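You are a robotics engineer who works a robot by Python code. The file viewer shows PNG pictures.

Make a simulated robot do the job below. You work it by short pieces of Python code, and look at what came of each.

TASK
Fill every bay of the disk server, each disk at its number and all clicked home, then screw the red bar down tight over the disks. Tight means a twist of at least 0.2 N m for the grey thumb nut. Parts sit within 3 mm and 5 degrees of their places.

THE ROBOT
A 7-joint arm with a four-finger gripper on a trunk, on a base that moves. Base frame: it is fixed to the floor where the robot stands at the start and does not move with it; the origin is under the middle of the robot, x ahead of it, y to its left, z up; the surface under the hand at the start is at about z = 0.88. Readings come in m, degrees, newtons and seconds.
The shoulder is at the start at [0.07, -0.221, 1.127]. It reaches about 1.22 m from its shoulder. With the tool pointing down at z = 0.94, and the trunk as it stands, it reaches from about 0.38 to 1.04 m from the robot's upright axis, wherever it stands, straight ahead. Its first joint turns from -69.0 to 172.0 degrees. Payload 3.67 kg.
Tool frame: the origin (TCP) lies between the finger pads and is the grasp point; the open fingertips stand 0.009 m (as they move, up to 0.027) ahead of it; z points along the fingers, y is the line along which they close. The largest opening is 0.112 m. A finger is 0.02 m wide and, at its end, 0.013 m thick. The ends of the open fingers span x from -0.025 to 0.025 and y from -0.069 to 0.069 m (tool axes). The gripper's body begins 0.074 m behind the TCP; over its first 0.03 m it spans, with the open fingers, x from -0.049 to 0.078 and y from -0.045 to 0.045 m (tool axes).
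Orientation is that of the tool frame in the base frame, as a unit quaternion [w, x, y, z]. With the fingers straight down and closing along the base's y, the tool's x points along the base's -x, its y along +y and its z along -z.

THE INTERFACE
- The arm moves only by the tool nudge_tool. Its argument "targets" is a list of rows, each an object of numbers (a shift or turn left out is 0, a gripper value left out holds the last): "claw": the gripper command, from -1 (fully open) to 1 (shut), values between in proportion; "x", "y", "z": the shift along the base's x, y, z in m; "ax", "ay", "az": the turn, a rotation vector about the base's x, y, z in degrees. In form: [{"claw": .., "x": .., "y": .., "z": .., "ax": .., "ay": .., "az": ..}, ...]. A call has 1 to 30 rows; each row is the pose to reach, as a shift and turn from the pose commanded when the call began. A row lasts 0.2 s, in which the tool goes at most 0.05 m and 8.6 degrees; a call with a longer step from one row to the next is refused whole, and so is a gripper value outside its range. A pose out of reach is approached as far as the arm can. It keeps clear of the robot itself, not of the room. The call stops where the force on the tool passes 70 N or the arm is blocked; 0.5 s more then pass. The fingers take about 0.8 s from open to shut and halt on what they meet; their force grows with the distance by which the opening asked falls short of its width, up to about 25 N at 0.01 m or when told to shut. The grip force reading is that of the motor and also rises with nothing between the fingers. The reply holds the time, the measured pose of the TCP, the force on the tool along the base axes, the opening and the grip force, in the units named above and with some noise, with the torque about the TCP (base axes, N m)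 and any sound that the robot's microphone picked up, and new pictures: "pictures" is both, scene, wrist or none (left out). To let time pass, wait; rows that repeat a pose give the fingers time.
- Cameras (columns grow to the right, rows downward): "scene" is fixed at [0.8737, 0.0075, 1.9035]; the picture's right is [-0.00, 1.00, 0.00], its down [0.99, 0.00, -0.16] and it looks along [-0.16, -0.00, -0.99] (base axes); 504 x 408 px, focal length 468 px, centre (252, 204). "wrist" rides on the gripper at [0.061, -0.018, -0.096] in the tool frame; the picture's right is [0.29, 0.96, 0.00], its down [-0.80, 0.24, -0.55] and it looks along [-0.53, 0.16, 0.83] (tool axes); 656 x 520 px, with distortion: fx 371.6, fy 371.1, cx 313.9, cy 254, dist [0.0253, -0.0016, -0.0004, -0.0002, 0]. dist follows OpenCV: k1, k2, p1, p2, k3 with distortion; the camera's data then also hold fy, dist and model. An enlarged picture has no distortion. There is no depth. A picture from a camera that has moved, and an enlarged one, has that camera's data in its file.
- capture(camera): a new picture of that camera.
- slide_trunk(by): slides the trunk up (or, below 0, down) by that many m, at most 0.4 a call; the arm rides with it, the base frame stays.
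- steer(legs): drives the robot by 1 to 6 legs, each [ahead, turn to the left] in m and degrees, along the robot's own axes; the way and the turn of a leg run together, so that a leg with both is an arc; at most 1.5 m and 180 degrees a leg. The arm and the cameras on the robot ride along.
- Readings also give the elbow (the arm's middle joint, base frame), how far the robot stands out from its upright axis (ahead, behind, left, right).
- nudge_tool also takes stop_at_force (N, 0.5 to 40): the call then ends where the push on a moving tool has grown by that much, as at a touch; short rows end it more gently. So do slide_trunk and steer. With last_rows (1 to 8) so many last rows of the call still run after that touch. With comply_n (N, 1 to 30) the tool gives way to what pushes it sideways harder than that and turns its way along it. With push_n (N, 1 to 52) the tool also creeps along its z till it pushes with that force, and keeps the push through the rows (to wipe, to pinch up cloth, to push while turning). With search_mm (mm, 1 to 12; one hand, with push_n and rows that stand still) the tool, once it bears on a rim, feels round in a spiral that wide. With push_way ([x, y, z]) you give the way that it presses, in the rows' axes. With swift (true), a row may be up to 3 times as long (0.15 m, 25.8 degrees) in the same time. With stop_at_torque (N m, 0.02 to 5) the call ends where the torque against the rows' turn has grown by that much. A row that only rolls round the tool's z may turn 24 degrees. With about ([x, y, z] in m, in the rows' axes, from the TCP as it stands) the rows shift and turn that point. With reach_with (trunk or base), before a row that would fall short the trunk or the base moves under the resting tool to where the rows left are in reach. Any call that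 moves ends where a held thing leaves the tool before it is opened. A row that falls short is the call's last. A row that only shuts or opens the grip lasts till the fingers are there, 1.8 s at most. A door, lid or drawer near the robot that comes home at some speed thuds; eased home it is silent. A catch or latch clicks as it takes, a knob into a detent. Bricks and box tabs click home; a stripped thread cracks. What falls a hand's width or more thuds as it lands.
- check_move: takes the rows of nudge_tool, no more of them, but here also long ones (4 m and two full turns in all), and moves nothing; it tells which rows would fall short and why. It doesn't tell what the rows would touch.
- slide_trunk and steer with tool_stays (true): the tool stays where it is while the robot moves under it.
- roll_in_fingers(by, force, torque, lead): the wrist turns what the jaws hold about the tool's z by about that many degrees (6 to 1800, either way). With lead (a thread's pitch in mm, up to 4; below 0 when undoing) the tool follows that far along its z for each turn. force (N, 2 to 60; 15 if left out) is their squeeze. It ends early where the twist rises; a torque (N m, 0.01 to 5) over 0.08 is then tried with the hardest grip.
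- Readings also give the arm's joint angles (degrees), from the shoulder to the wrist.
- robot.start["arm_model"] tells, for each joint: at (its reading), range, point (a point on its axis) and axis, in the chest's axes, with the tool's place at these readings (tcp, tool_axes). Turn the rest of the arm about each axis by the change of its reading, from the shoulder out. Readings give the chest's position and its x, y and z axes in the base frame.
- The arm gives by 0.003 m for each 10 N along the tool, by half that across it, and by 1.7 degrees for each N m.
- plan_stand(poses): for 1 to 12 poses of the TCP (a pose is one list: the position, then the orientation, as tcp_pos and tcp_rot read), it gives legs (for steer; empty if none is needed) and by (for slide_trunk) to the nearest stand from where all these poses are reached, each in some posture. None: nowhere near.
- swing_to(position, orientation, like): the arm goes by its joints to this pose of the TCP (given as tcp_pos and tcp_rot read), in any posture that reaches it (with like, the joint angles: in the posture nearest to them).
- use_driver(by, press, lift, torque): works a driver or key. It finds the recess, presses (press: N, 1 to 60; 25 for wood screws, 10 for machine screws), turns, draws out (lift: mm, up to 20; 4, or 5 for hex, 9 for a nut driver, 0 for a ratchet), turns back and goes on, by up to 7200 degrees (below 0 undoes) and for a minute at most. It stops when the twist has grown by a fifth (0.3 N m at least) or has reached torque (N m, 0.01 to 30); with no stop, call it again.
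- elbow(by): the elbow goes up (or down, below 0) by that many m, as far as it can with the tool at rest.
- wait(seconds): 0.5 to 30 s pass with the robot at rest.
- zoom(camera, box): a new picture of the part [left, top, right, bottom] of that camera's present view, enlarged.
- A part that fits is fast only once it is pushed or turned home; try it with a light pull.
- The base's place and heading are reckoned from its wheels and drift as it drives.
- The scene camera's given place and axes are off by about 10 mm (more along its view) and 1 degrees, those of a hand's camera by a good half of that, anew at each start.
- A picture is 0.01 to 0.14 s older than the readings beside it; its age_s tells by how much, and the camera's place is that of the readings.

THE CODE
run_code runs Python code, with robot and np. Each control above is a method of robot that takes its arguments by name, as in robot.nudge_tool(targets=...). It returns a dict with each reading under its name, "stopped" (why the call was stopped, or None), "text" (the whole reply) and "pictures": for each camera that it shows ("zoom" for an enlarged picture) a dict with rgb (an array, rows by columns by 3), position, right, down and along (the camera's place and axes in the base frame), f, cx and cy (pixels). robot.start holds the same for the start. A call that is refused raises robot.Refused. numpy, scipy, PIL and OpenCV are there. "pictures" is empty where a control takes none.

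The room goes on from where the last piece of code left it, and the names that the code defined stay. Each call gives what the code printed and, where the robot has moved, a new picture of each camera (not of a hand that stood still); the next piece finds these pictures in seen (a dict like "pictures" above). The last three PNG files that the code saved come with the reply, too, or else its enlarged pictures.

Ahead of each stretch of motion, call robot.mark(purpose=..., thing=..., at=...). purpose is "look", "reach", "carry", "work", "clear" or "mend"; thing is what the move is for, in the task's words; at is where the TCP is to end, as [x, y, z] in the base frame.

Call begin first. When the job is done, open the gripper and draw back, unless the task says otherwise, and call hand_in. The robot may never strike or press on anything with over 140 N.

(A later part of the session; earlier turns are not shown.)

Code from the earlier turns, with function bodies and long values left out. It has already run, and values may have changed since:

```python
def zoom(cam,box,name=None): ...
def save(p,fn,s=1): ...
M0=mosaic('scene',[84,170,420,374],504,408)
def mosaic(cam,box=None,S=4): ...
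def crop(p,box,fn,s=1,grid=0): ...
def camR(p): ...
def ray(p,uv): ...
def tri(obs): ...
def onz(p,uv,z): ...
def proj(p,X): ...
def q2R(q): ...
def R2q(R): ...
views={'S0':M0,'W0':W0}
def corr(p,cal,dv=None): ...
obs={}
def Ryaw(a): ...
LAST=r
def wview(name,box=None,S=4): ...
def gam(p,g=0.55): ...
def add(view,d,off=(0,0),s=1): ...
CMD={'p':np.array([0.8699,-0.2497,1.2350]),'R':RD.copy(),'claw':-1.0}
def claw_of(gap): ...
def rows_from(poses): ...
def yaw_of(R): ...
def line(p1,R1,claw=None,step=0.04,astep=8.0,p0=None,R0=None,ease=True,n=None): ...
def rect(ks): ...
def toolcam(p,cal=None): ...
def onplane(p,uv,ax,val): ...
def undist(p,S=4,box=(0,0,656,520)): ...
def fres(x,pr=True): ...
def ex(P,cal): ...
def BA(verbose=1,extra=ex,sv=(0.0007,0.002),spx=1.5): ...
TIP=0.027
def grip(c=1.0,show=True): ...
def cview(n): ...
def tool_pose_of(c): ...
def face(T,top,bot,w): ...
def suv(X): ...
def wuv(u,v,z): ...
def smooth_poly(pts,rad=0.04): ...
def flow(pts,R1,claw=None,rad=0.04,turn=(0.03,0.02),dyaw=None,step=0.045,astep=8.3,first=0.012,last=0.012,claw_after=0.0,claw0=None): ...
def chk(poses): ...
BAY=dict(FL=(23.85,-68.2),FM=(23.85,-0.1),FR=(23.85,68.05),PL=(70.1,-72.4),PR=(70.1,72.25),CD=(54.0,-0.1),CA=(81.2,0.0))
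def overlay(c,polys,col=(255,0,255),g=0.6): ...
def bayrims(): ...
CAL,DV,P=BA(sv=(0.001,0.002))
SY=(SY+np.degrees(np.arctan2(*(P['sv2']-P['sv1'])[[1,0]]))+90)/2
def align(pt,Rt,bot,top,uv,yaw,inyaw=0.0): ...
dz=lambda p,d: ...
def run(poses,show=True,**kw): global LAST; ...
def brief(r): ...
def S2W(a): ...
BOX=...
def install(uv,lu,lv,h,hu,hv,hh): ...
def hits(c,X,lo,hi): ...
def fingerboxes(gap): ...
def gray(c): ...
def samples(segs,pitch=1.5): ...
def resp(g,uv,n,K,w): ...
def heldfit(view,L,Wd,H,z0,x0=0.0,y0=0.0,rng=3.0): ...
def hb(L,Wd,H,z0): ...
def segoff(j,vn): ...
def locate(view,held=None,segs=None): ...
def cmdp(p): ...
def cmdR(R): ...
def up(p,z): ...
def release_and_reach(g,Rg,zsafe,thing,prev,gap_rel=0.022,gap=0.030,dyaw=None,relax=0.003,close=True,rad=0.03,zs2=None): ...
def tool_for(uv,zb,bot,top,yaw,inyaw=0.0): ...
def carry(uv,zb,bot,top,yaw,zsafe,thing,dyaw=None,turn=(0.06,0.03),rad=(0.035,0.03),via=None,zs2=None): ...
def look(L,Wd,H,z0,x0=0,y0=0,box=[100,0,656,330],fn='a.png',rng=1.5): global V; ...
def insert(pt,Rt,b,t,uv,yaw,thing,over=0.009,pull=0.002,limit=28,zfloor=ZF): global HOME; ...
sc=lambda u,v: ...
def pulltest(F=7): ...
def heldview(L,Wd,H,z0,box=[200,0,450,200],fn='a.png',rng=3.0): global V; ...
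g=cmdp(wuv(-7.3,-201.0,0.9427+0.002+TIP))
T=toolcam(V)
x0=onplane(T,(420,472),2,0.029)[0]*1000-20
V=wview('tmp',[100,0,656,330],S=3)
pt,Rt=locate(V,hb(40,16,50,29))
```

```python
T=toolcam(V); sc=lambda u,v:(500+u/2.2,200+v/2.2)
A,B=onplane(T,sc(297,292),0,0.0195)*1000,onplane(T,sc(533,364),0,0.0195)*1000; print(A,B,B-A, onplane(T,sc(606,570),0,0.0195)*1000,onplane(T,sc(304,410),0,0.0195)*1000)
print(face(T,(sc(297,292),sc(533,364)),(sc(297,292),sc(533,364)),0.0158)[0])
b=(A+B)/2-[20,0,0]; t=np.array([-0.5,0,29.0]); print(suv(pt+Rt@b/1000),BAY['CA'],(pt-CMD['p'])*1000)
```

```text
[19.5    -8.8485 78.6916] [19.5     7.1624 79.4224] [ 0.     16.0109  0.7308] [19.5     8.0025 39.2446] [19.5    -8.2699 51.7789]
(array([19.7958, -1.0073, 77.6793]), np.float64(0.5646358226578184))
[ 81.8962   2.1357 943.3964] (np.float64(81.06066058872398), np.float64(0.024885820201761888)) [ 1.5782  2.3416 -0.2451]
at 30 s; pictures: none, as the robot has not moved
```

```python
ZF=0.900
def insert(pt,Rt,b,t,uv,yaw,thing,over=0.008,limit=26,zfloor=None,pull=True):
    global HOME
    zfloor=zfloor or ZF
    t=np.array([0.5*(t[0]+b[0]),t[1],t[2]])
    pa,Ra,zb=align(pt,Rt,b,t,uv,yaw)
    HOME=dz(pa,zfloor-zb); p1=dz(pa,-0.005); p2=dz(HOME,-over)
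    robot.mark(purpose='work',thing=thing,at=HOME.tolist())
    r=run([(p1,Ra,None)]+line(p2,Ra,None,p0=p1,R0=Ra,step=0.005,ease=False),stop_at_force=limit)
    print('home cmd z %.4f'%HOME[2])
    if pull and ('snap' in r['text'] or 'click' in r['text']): r=pulltest(8)
    return r
r=insert(pt,Rt,(-0.5,-0.85,79),(-0.5,0.2,29),BAY['CA'],SY,'cache')
```

```text
shift mm [ 0.3269 -2.6394 -0.001 ] turn [ 0.5298  1.1326 -0.3175] bottom z 0.9434534663022823
t 32.7 [ 0.9869 -0.0363  0.9764] yaw 78.7 F [-1.6, 2.6, 18.2] M [-0.01, 0.06, -0.02] gap 0.0119 gf 24.8 | err [-0.8  2.4  5.2] [-0.  -0.3 -0.2] roll [100.0, -150.0] | heard: snap
home cmd z 0.9792
t 33.2 [ 0.9869 -0.0366  0.9765] yaw 78.8 F [2.6, 5.4, -1.5] M [0.26, -0.14, 0.0] gap 0.0119 gf 25.5 | err [-0.8  2.1 -4.2] [ 0.3 -0.4 -0.1] roll [100.0, -150.0]
pull -1.5 N, rose 0.1 mm
at 33 s; pictures: scene, wrist
```

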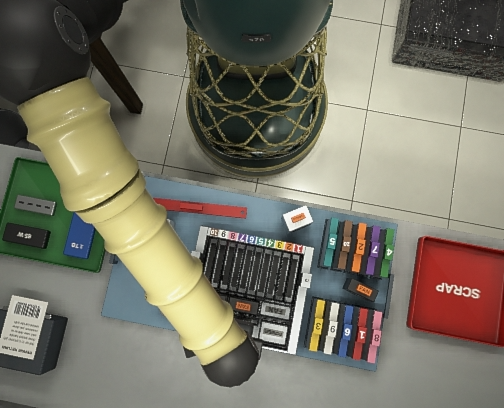

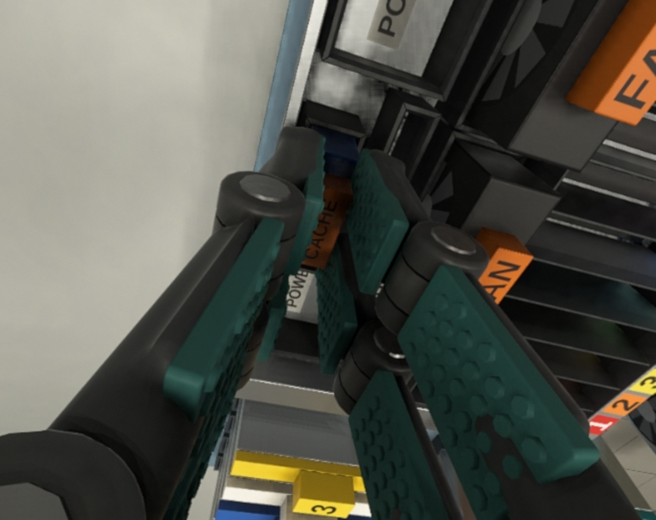

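```python
q=dz(CMD['p'],0.0025); r=run([(q,CMD['R'],None),(q,CMD['R'],None)])
install(BAY['CA'],16,40,51,12,28,13)
print(LAST['joint angles'])
def tryto(p,dyaw):
    d=np.asarray(p)-CMD['p']; return robot.check_move(targets=[dict(z=0.06),dict(x=d[0],y=d[1],z=d[2]+0.06,az=dyaw),dict(x=d[0],y=d[1],z=d[2],az=dyaw)])['text'][:330]
S0=cview('S0'); pB=onz(S0,(1284,290),0.957); fC=onz(S0,(1675,721),0.951)
print('powA -104',tryto([0.7677,-0.2084,0.986],-183)); print('powA 256',tryto([0.7677,-0.2084,0.986],177))
print('PL -101',tryto(wuv(*BAY['PL'],0.99),-180)); print('PR -101',tryto(wuv(*BAY['PR'],0.99),-180)); print('FR -101',tryto(wuv(*BAY['FR'],0.99),-180))
print('powB -67',pB,tryto(up(pB,0.986),-146)); print('fanC -115',fC,tryto(up(fC,0.98),-194));  print('fanC 245',tryto(up(fC,0.98),166))
```

```text
t 33.7 [ 0.9872 -0.0366  0.9766] yaw 78.7 F [-0.4, 4.7, -8.3] M [0.24, -0.07, 0.0] gap 0.0119 gf 25.0 | err [-0.5  2.1 -6.6] [ 0.4 -0.  -0.2] roll [100.0, -150.0]
[134.5, 3.0, 24.5, 88.6, -23.5, -52.6, -48.0]
powA -104 every row is in reach
powA 256 would fall short: row 2, 3 (row 2: joint 7 at its end (1 is at the shoulder); short by 0.02 m and 13.0 degrees; another posture of the arm reaches the last pose; with reach_with the robot looks for a place from which the rows are in reach)
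PL -101 every row is in reach
PR -101 every row is in reach
FR -101 every row is in reach
powB -67 [0.7536 0.0885 0.957 ] every row is in reach
fanC -115 [0.9013 0.22   0.951 ] every row is in reach
fanC 245 every row is in reach
at 34 s; pictures: scene, wrist
```

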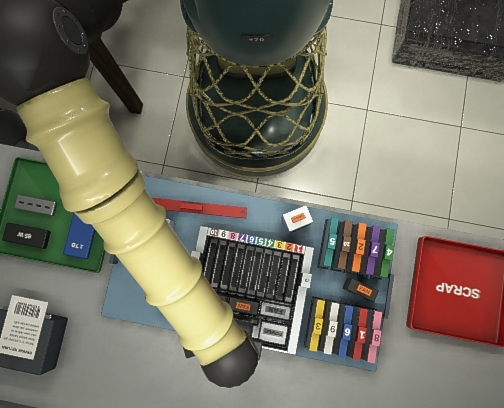

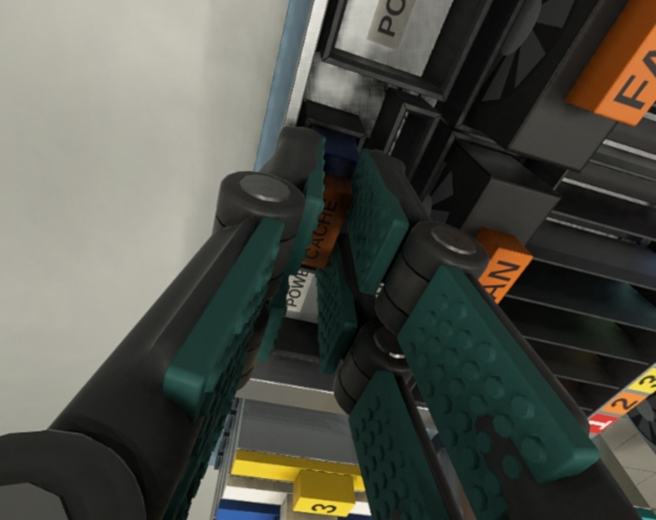

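```python
CMD['p'][2]-=0.0012; CMD['p'][1]+=0.0015
cP=rect(['pA1','pA2','pA3','pA4'])[0]
g=cmdp(dz(cP,0.002+TIP))+[0.0005,0,0]
r=release_and_reach(g,cmdR(Ryaw(76.1)),1.05,'power unit','cache',relax=0.004,gap=0.027)
b,t=heldview(53.8,37.8,64,29.0)
```

```text
t 37.9 [ 0.7662 -0.2094  0.9874] yaw 76.4 F [0.6, 0.3, -0.4] M [-0.04, -0.01, 0.0] gap 0.0121 gf 24.5 | err [-0.9 -1.2  0.7] [-0.1 -0.  -0.1] mean force: [-0.12, -0.5, -0.12] | roll [140.0, -160.0]
tmp (600, 750, 3) mount [ 0.0605 -0.0189 -0.0965]
held: top [-1.09  0.24 29.5 ] bottom [-1.41 -0.12 93.5 ] score 0.64
at 38 s; pictures: scene, wrist, a.png
```

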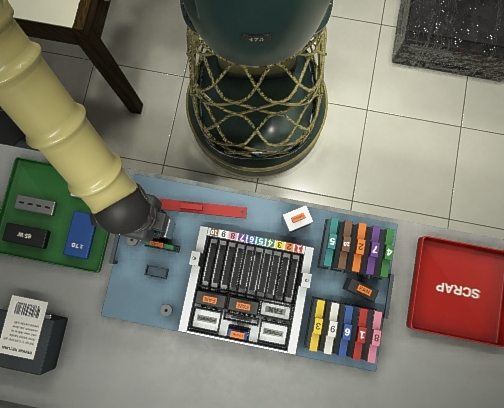

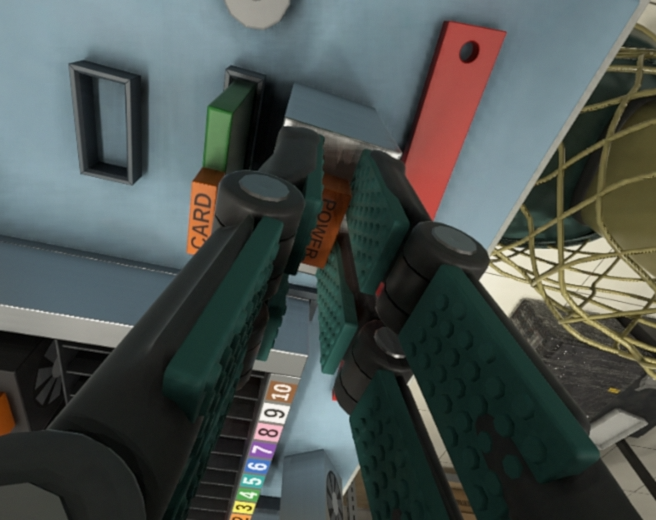

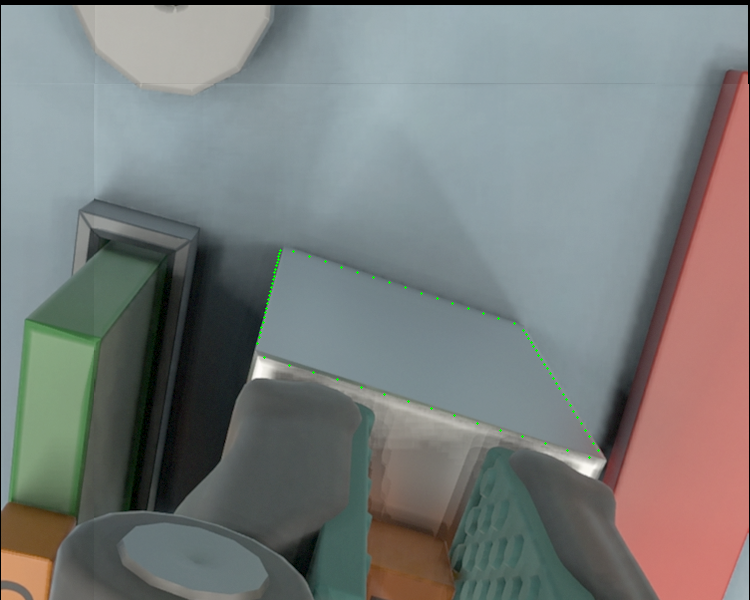

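```python
SY2=SY-180
r=carry(BAY['PL'],0.947,(-1.3,-0.1,93.5),(-1.3,0.2,29.5),SY2,1.10,'power unit',dyaw=SY2-76.1,turn=(0.075,0.035),rad=(0.035,0.03))
pt,Rt,b,t=look(53.8,37.8,64,29.3,-1.3); print(BAY['PL'],LAST['joint angles'])
```

```text
26 rows: every row is in reach
t 43.6 [ 0.9615 -0.1044  1.0407] yaw -100.7 F [0.6, 0.1, -3.4] M [0.03, -0.03, 0.02] gap 0.0121 gf 24.5 | err [-1.  -1.4 -0.5] [-0.1 -0.   0. ] roll [0.0, -330.0]
tmp (990, 1668, 3) mount [ 0.0622 -0.0164 -0.0965]
locate: 208/271 pts rms 1.32 px dv [0.42 0.11 1.15] [-0.01  0.   -0.01]
held: top [-0.93  0.19 29.22] bottom [-1.15  0.07 93.22] score 0.79
true-cmd [ 1.2  -0.54  1.24] [-0.19 -0.07 -0.1 ] bottom uv [ 70.4772 -73.3734 949.2351] top uv [  70.0929  -72.5864 1013.2291] yaw -100.85213378219814
(np.float64(69.84698953907699), np.float64(-72.38659410175826)) [146.4, -12.4, 1.0, 94.3, 11.7, -51.7, 101.2]
at 44 s; pictures: scene, wrist, a.png
```

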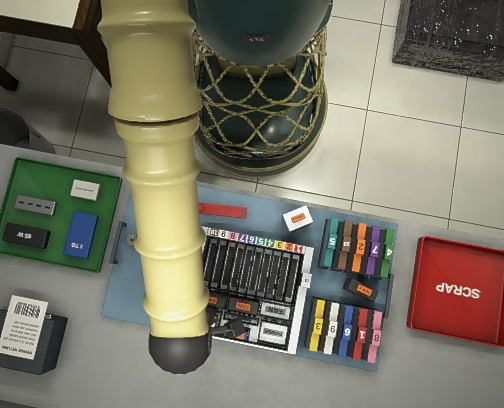

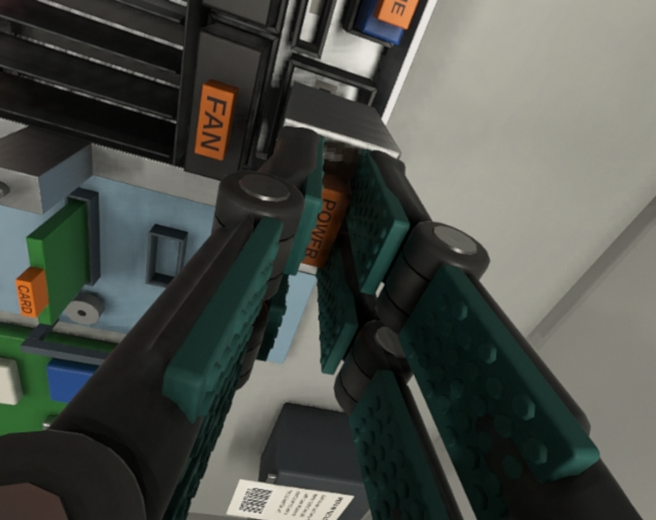

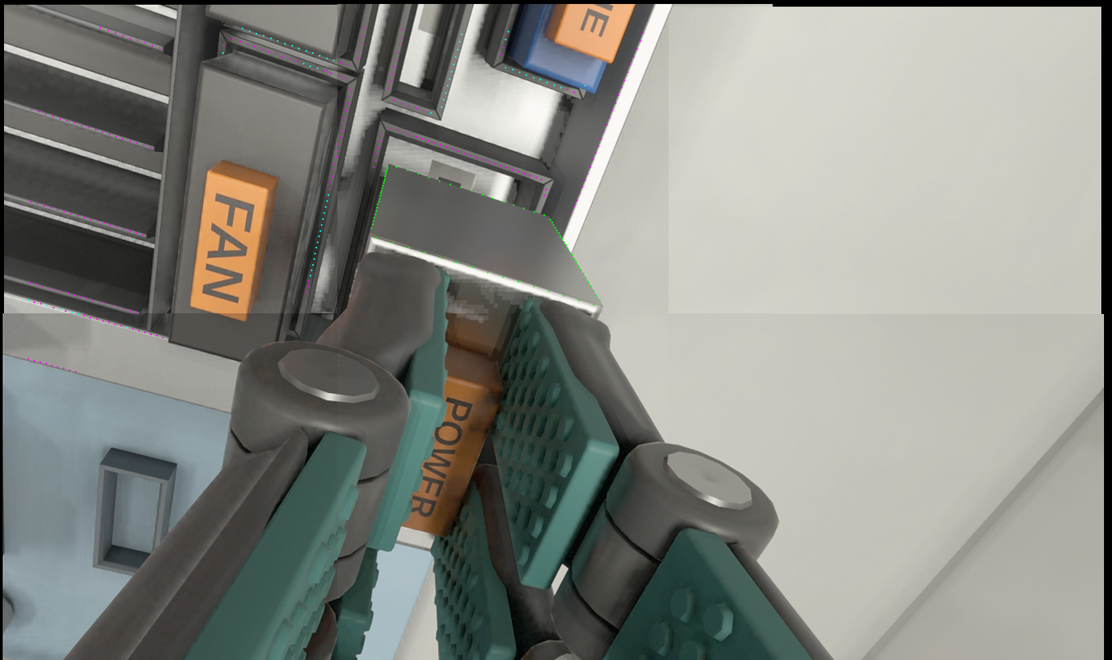

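```python
def pulltest(F=7):
    f0=LAST['force'][2]; z0=LAST['tcp_pos'][2]
    q=dz(CMD['p'],(f0+F)*0.00045); r=run([(q,CMD['R'],None),(q,CMD['R'],None)]); print('pull %.1f N, rose %.1f mm'%(r['force'][2],(r['tcp_pos'][2]-z0)*1000)); return r
r=insert(pt,Rt,b,t,BAY['PL'],SY2,'power unit',over=0.011,limit=30,pull=False)
if 'snap' in r['text']: r=pulltest(9)
```

```text
shift mm [-0.0659  0.0112  0.0189] turn [ 0.6635  0.2186 -0.2493] bottom z 0.9492350591373055
t 46.5 [ 0.9621 -0.1045  0.9925] yaw -101.3 F [-1.6, 0.9, 23.2] M [0.02, 0.04, -0.01] gap 0.0121 gf 25.2 | err [-0.3 -1.5 11.5] [ 0.1 -0.6 -0.3] roll [10.0, -330.0] | heard: snap
home cmd z 0.9920
t 47.0 [ 0.9624 -0.1046  0.9922] yaw -101.3 F [-0.4, -0.1, -6.6] M [0.06, -0.03, 0.0] gap 0.0121 gf 25.2 | err [-0.  -1.6 -3.3] [-0.  -0.2 -0.3] roll [10.0, -330.0]
pull -6.6 N, rose -0.3 mm
at 47 s; pictures: scene, wrist
```

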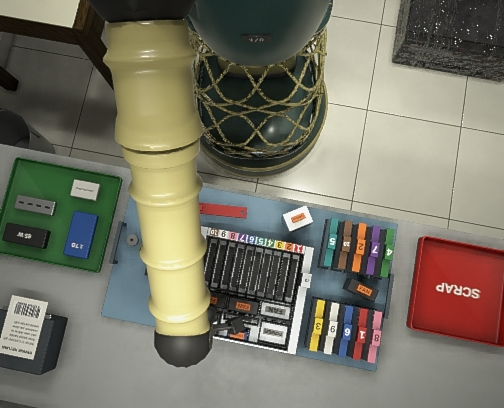

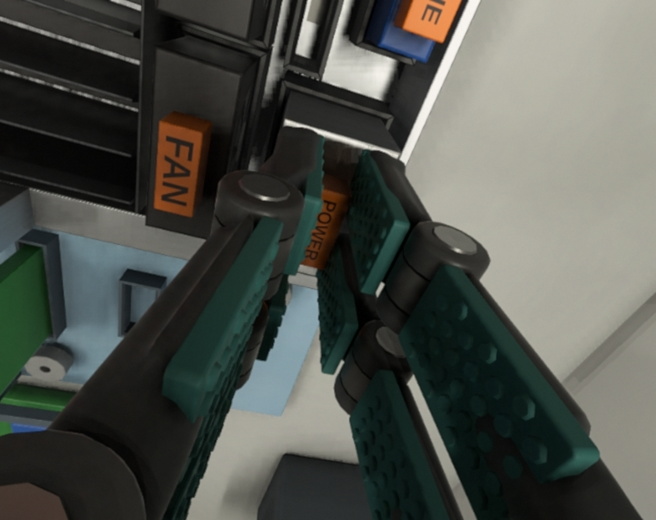

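```python
install(BAY['PL'],38,54,67,12,28,13)
def release_and_reach(g,Rg,zsafe,thing,prev,gap_rel=0.022,gap=0.030,dyaw=None,relax=0.003,close=True,rad=0.03,zs2=None,turn=(0.03,0.025),via=None,claw_after=0.025):
    p0=dz(CMD['p'],-relax); keep=CMD['p'].copy(); CMD['p']=p0
    ps=flow([up(p0,zsafe)]+(via or [])+[up(g,zs2 or zsafe),g],Rg,claw_of(gap),rad=rad,turn=turn,dyaw=dyaw,claw_after=claw_after,claw0=claw_of(gap_rel),last=0.008)
    CMD['p']=keep
    assert chk(ps[:30])
    robot.mark(purpose='clear',thing=prev,at=up(CMD['p'],zsafe).tolist())
    r=run([(p0,CMD['R'],claw_of(gap_rel)),(p0,CMD['R'],claw_of(gap_rel))],show=False)
    if close: ps+=[(g,Rg,claw_of(gap)),(g,Rg,1.0)]
    robot.mark(purpose='reach',thing=thing,at=np.asarray(g).tolist())
    for i in range(0,len(ps),30): r=run(ps[i:i+30],show=i+30>=len(ps))
    return r
BR=np.radians([0.0,-0.1,-0.15]); BP=np.array([0.0012,-0.0005,0.0])
g=cmdp(wuv(-64.5,-201.1,0.950+0.003+TIP))
r=release_and_reach(g,cmdR(Ryaw(SY2)),1.05,'card','power unit',gap=0.024)
b,t=heldview(68,7.8,56,30.0)
```

```text
9 rows: every row is in reach
t 50.4 [ 0.8059 -0.2046  0.9798] yaw -101.1 F [-0.2, 1.0, 0.1] M [-0.01, 0.0, -0.01] gap 0.0084 gf 24.5 | err [ 0.1 -0.1 -0.2] [ 0.1  0.3 -0.2] mean force: [0.14, -0.1, 0.11] | roll [40.0, -330.0]
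tmp (600, 750, 3) mount [ 0.0609 -0.0188 -0.0975]
held: top [-0.02 -0.27 29.73] bottom [ 0.37  1.27 85.7 ] score 0.70
at 50 s; pictures: scene, wrist, a.png
```

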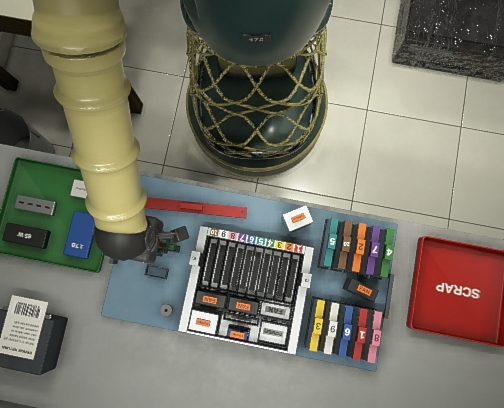

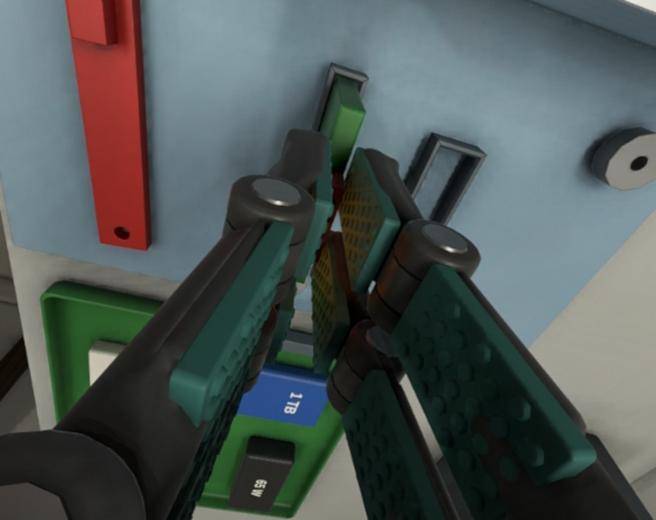

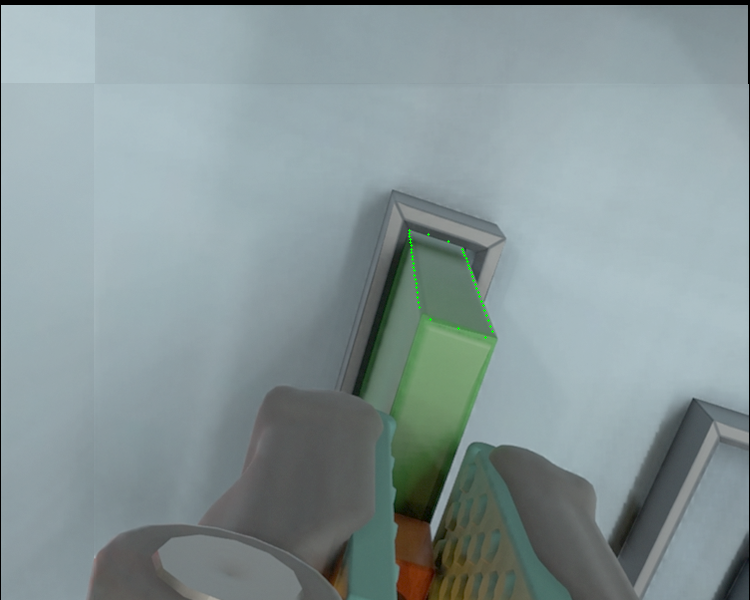

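```python
r=carry(BAY['CD'],0.937,(0,0.6,86),(0,-0.2,30),SY2,1.105,'card',rad=(0.035,0.035),zs2=1.085)
pt,Rt,b,t=look(68,7.8,56,29.8,0,box=[20,0,560,300]); print(BAY['CD'])
crop(dict(rgb=V['ov']),[780,120,1180,520],'b.png',s=1.6)
```

```text
12 rows: every row is in reach
t 53.3 [ 0.9612 -0.0325  1.0215] yaw -101.3 F [-0.2, 0.0, -0.8] M [0.0, -0.01, -0.01] gap 0.0082 gf 24.3 | err [-0.1 -2.3 -1.5] [ 0.1  0.  -0.3] roll [10.0, -330.0]
tmp (900, 1620, 3) mount [ 0.062  -0.0176 -0.0967]
locate: 371/410 pts rms 0.73 px dv [ 1.69  1.25 -0.34] [-0.01 -0.01 -0.05]
held: top [-0.1   0.14 30.27] bottom [ 0.39  1.33 86.25] score 0.76
true-cmd [ 2.07 -0.44 -0.91] [-0.09  0.09 -0.43] bottom uv [ 55.1442   0.2957 935.8229] top uv [ 54.9284  -0.0834 991.8212] yaw -101.38847099976427
(np.float64(53.83225723495722), np.float64(-0.14072023300496284))
at 53 s; pictures: scene, wrist, a.png, b.png
```

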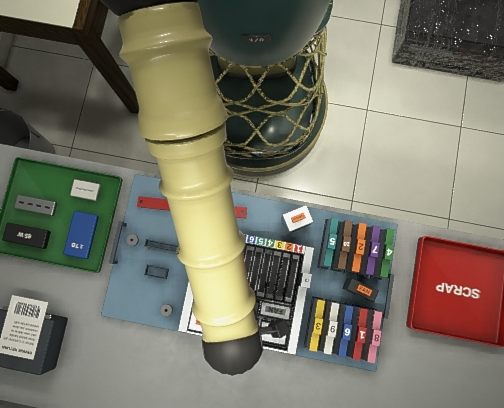

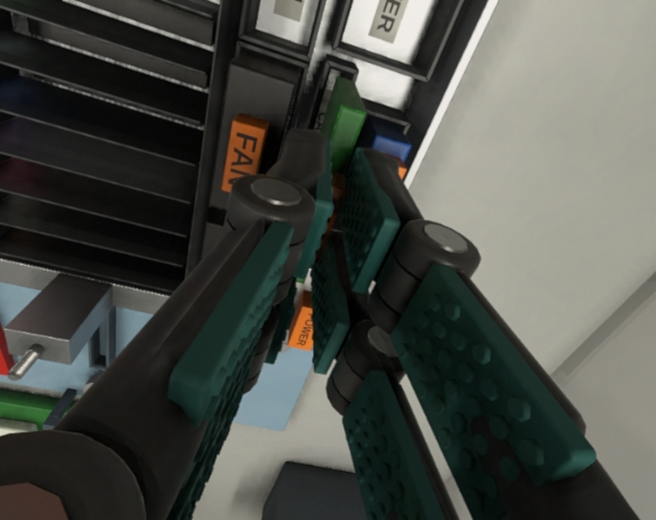

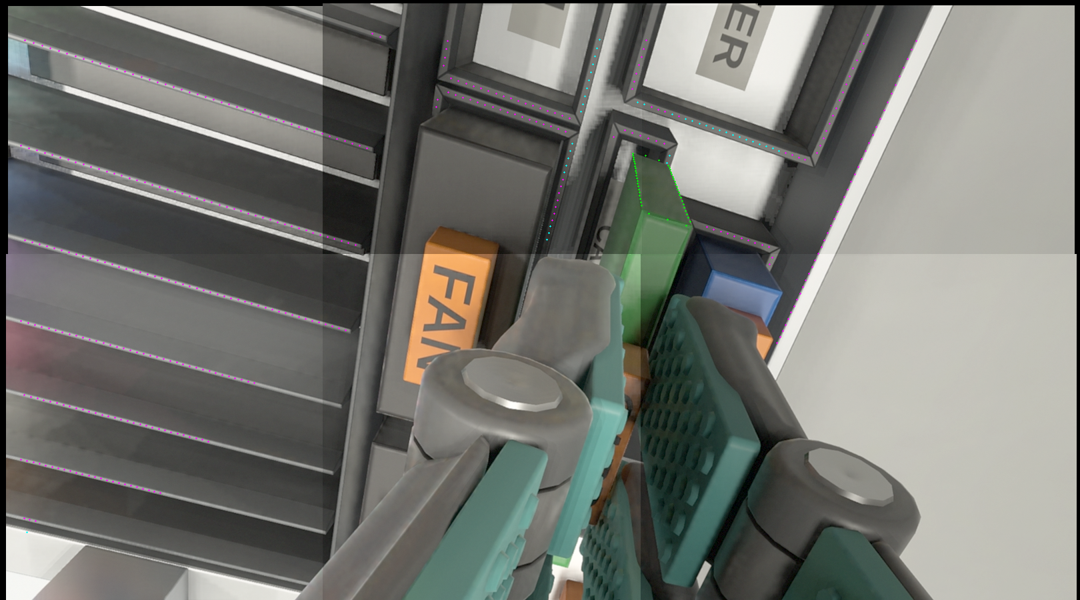

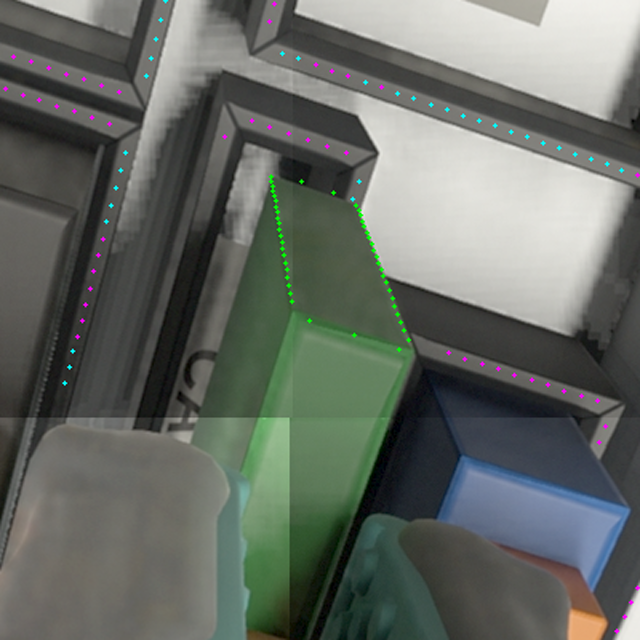

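```python
r=insert(pt,Rt,b,t,BAY['CD'],SY2,'card',over=0.011,limit=30,pull=False)
if 'snap' in r['text']: r=pulltest(8)
```

```text
shift mm [-1.008  -0.0402 -0.001 ] turn [-0.0889  0.2408  0.2815] bottom z 0.9358228743110057
t 55.5 [ 0.9593 -0.0313  0.9856] yaw -100.9 F [1.4, 1.1, 22.3] M [-0.08, -0.09, 0.0] gap 0.0082 gf 25.6 | err [-1.  -1.1  9.4] [-0.  -0.8 -0.2] roll [10.0, -330.0] | heard: snap
home cmd z 0.9872
t 56.0 [ 0.9597 -0.0316  0.9858] yaw -100.7 F [3.6, 2.6, -8.0] M [0.22, -0.25, -0.02] gap 0.0082 gf 25.4 | err [-0.6 -1.4 -4. ] [ 0.2 -0.4 -0. ] roll [10.0, -330.0]
pull -8.0 N, rose 0.2 mm
at 56 s; pictures: scene, wrist
```

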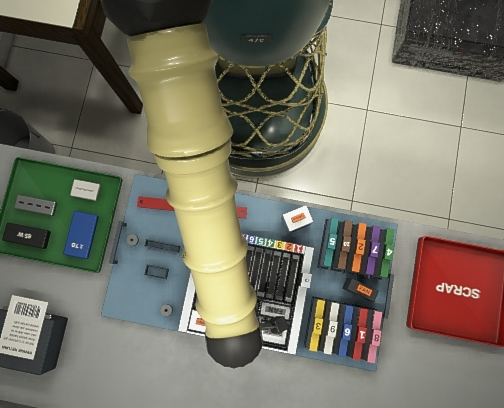

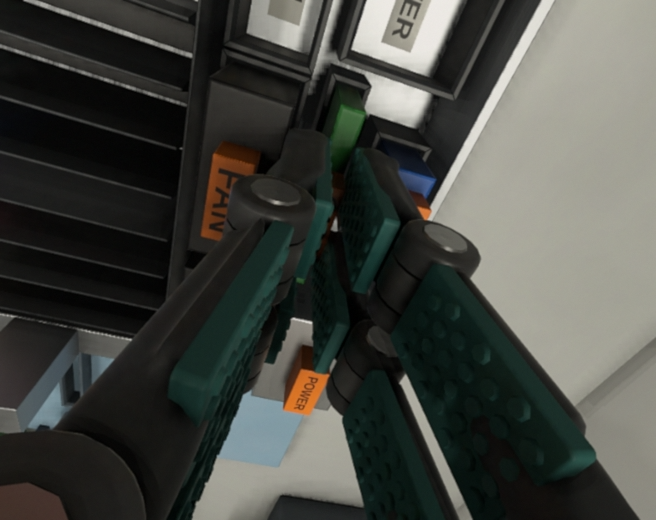

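```python
install(BAY['CD'],8,68,59,8,28,12)
S0=cview('S0')
def srect(uvs,z):
    A=np.array([onz(S0,uv,z) for uv in uvs]); c=A.mean(0); e1=(A[1]-A[0]+A[2]-A[3])/2; e2=(A[3]-A[0]+A[2]-A[1])/2
    return c,np.linalg.norm(e1),np.linalg.norm(e2),np.degrees(np.arctan2(e1[1],e1[0])),np.degrees(np.arctan2(e2[1],e2[0]))
pBr=srect([(1193,269),(1334,212),(1375,310),(1235,367)],0.957); print(pBr)
yB=(pBr[3]+pBr[4]+90)/2-180
g=cmdp(dz(pBr[0],0.002+TIP))
r=release_and_reach(g,cmdR(Ryaw(yB)),1.04,'power unit','card',gap_rel=0.014,gap=0.030,relax=0.0025)
b,t=heldview(53.8,37.8,64,29.0)
```

```text
(array([0.7534, 0.0886, 0.957 ]), np.float64(0.05302653900502571), np.float64(0.03706680390427186), np.float64(112.03507596324816), np.float64(21.96989116088542))
10 rows: every row is in reach
t 60.1 [0.7501 0.0875 0.9863] yaw -67.8 F [-0.2, 0.0, 5.1] M [0.01, -0.04, 0.01] gap 0.0123 gf 25.6 | err [-2.1 -1.6  0.3] [ 0.  -0.1  0. ] mean force: [-0.16, -0.06, 5.16] | roll [10.0, -330.0]
tmp (600, 750, 3) mount [ 0.0612 -0.0171 -0.0956]
held: top [-0.36 -0.08 28.15] bottom [-0.87 -0.04 92.15] score 0.54
at 60 s; pictures: scene, wrist, a.png
```

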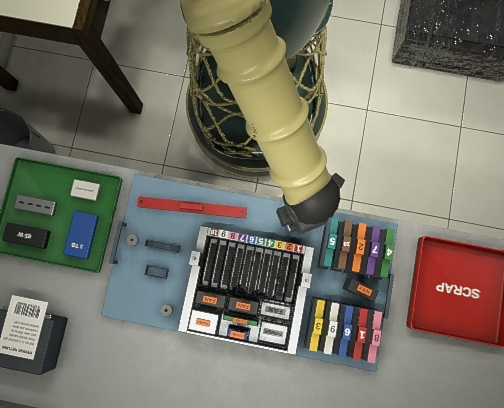

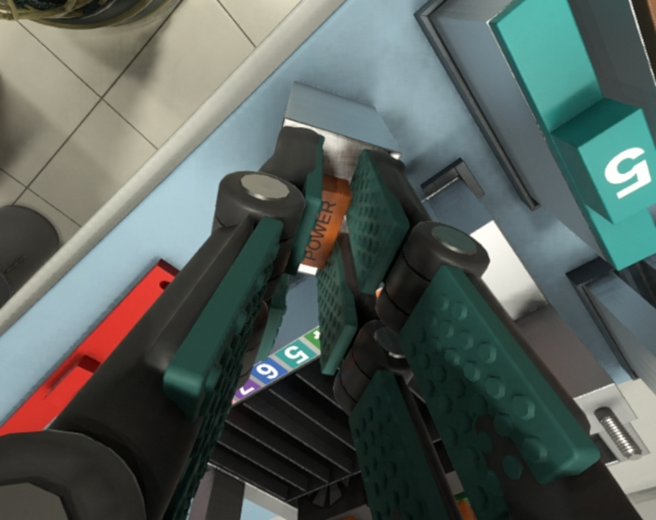

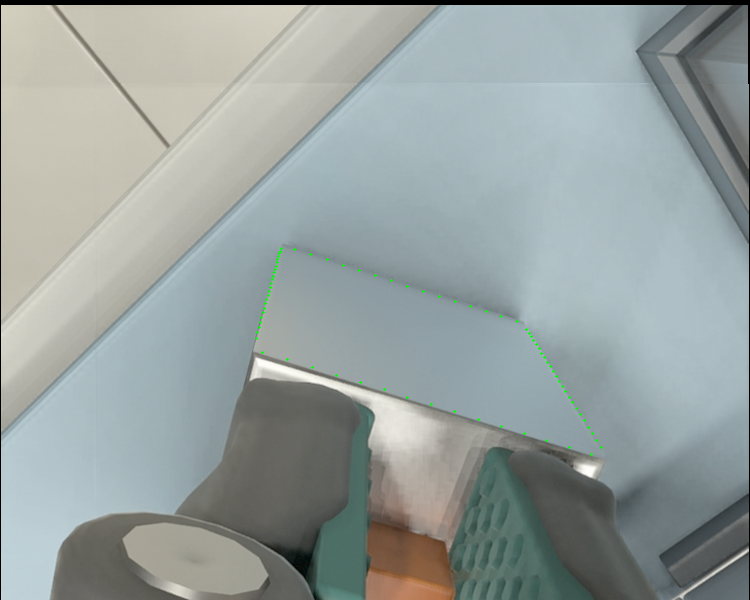

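```python
W5=wview('W5',[400,0,656,520],S=3); crop(W5,[0,0,768,1000],'b.png',grid=100)
r=carry(BAY['PR'],0.947,(-0.7,0,92.2),(-0.6,0,28.2),SY,1.105,'power unit',dyaw=SY-yB,turn=(0.05,0.035),rad=(0.035,0.03))
pt,Rt,b,t=look(53.8,37.8,64,28.2,-0.7); print(BAY['PR'])
```

```text
W5 (1560, 768, 3) mount [ 0.0612 -0.0171 -0.0956]
22 rows: every row is in reach
t 65.0 [0.9891 0.0336 1.0383] yaw 79.0 F [-0.8, 0.4, -2.4] M [0.02, -0.05, -0.02] gap 0.0123 gf 24.4 | err [-1.2 -3.6 -0.9] [-0.1  0.1 -0. ] roll [210.0, -150.0]
tmp (990, 1668, 3) mount [ 0.0586 -0.02   -0.0974]
locate: 554/620 pts rms 0.86 px dv [ 0.69 -0.49 -0.4 ] [-0.01 -0.01 -0.05]
held: top [-0.55  0.13 28.07] bottom [-0.61 -0.15 92.07] score 0.77
true-cmd [ 1.94 -1.99  0.18] [-0.05  0.17 -0.18] bottom uv [ 70.7281  70.5752 947.3107] top uv [  70.7283   70.7301 1011.3105] yaw 78.86486583260198
(np.float64(69.9707067032932), np.float64(72.15204018629125))
at 65 s; pictures: scene, wrist, b.png, a.png
```

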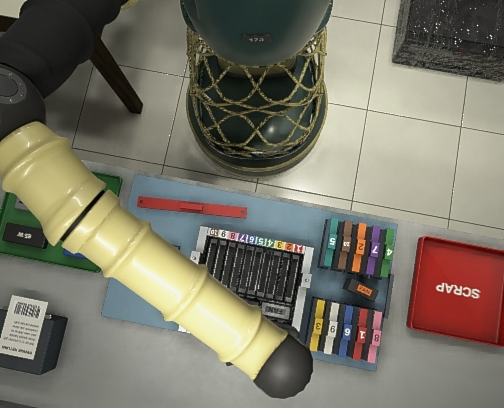

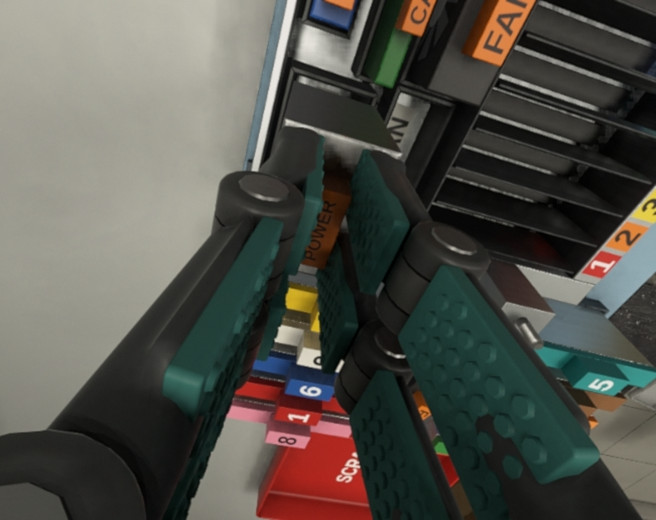

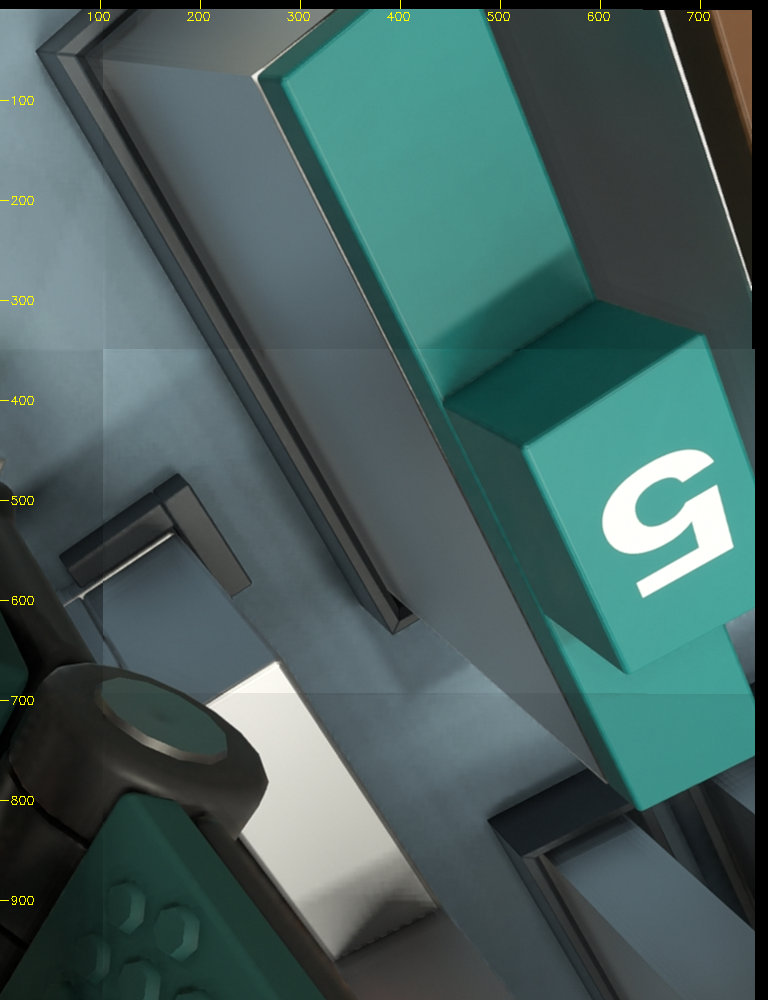

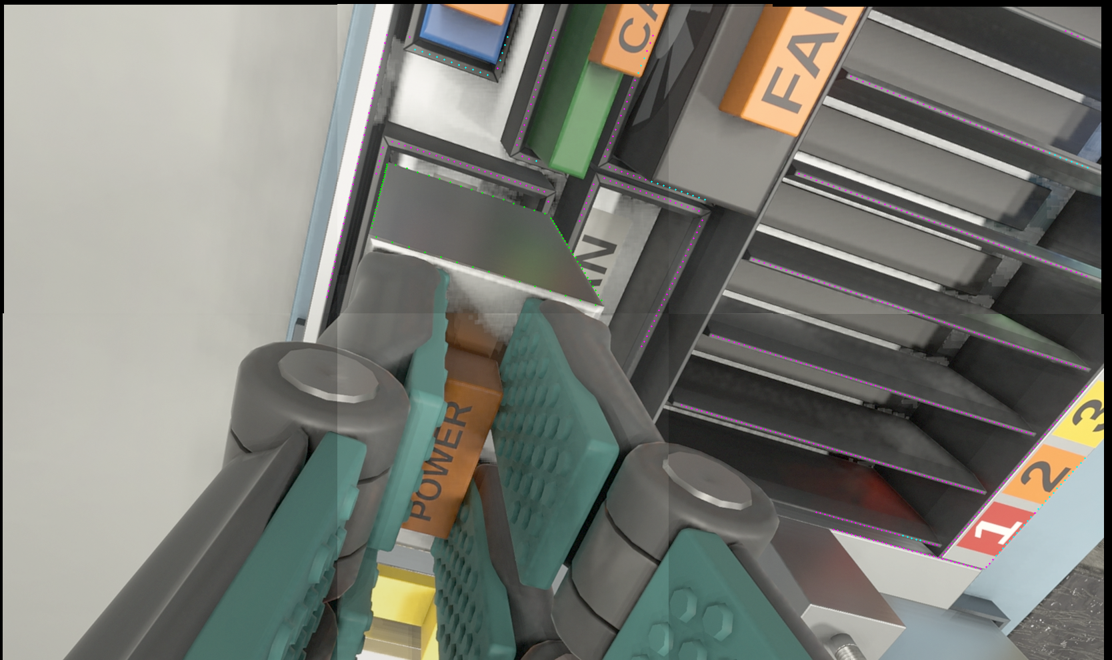

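```python
dvV=V['dv'].copy(); W6=wview('W6',[200,250,656,520],S=3); DV['W6']=dvV
r=insert(pt,Rt,b,t,BAY['PR'],SY,'power unit',over=0.011,limit=30,pull=False)
if 'snap' in r['text']: r=pulltest(10)
crop(W6,[0,0,1368,810],'a.png',grid=100)
```

```text
W6 (810, 1368, 3) mount [ 0.0586 -0.02   -0.0974]
shift mm [-0.4909  1.431  -0.0013] turn [ 0.1632 -0.0322  0.0301] bottom z 0.9473107368435453
t 67.8 [0.9889 0.0363 0.9911] yaw 78.9 F [0.9, -5.9, 23.2] M [-0.13, -0.07, -0.02] gap 0.0123 gf 24.4 | err [-0.9 -2.3 10.2] [ 0.  -0.6 -0.2] roll [210.0, -150.0] | heard: snap
home cmd z 0.9919
t 68.6 [0.9879 0.037  0.9912] yaw 79.0 F [1.7, -3.9, -6.5] M [-0.18, -0.01, 0.0] gap 0.0123 gf 24.5 | err [-1.9 -1.6 -4.6] [-0.4 -0.2 -0. ] roll [210.0, -150.0]
pull -6.5 N, rose 0.1 mm
at 69 s; pictures: scene, wrist, a.png
```

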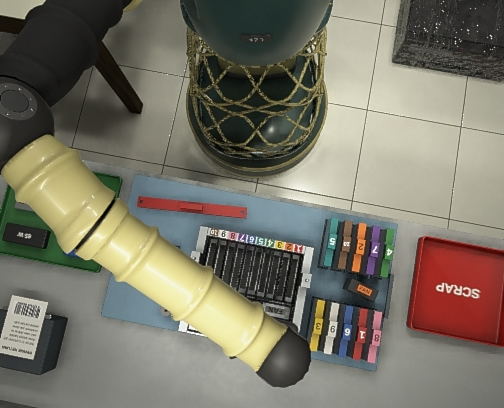

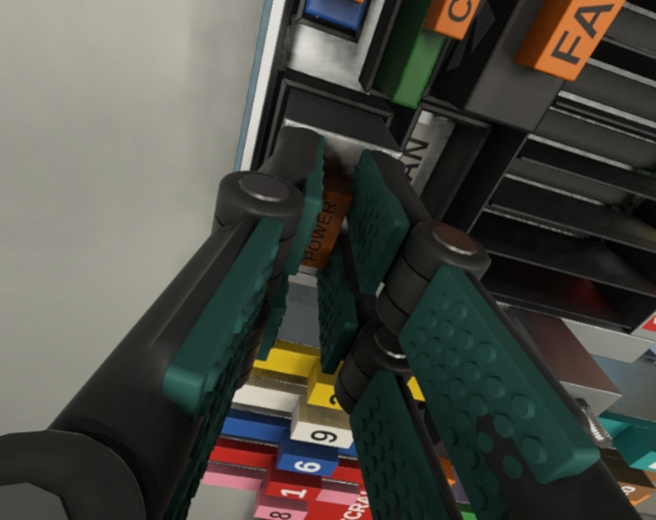

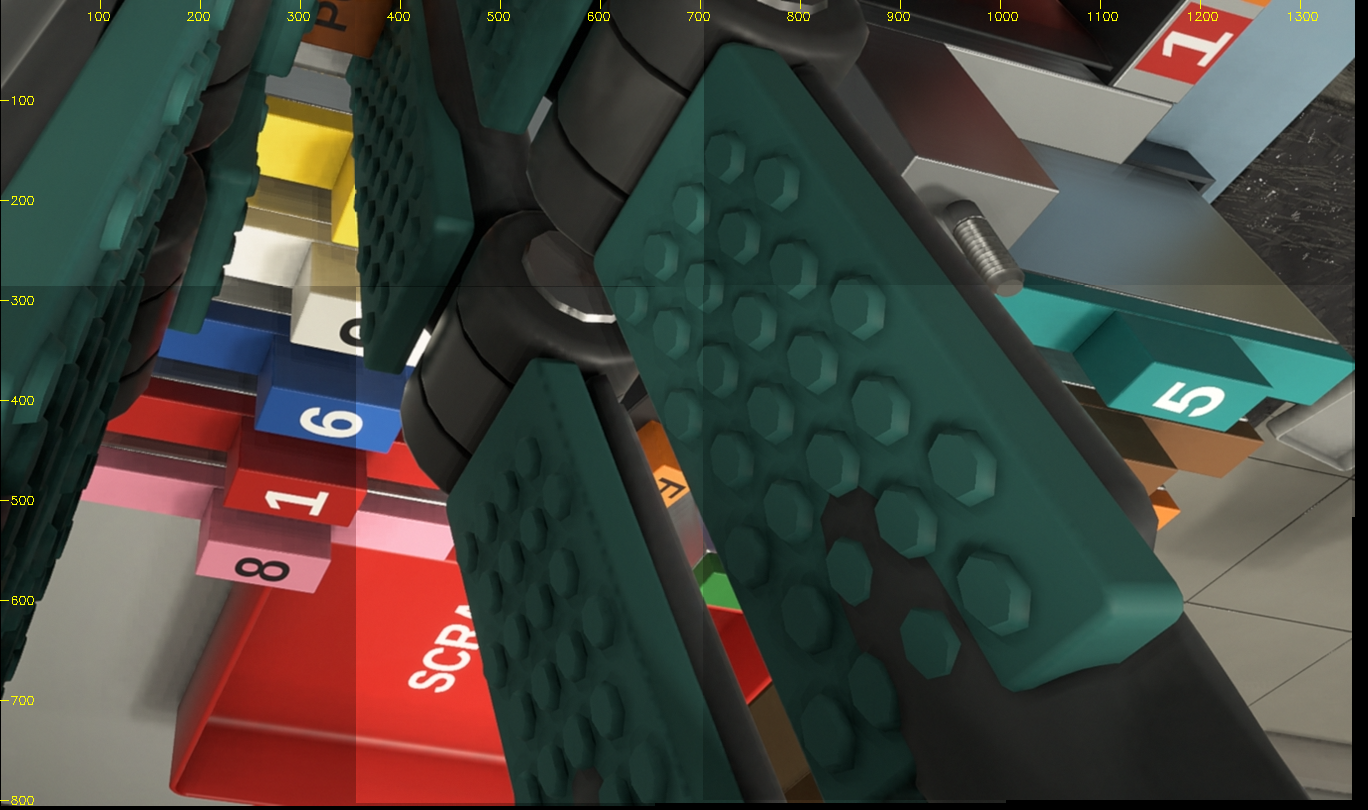

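```python
install(BAY['PR'],38,54,67,12,28,13)
crop(M0,[1400,260,1900,680],'a.png',s=2,grid=50); crop(M0,[1320,750,1820,1180],'b.png',s=2,grid=50)
```

```text
at 69 s; pictures: a.png, b.png
```

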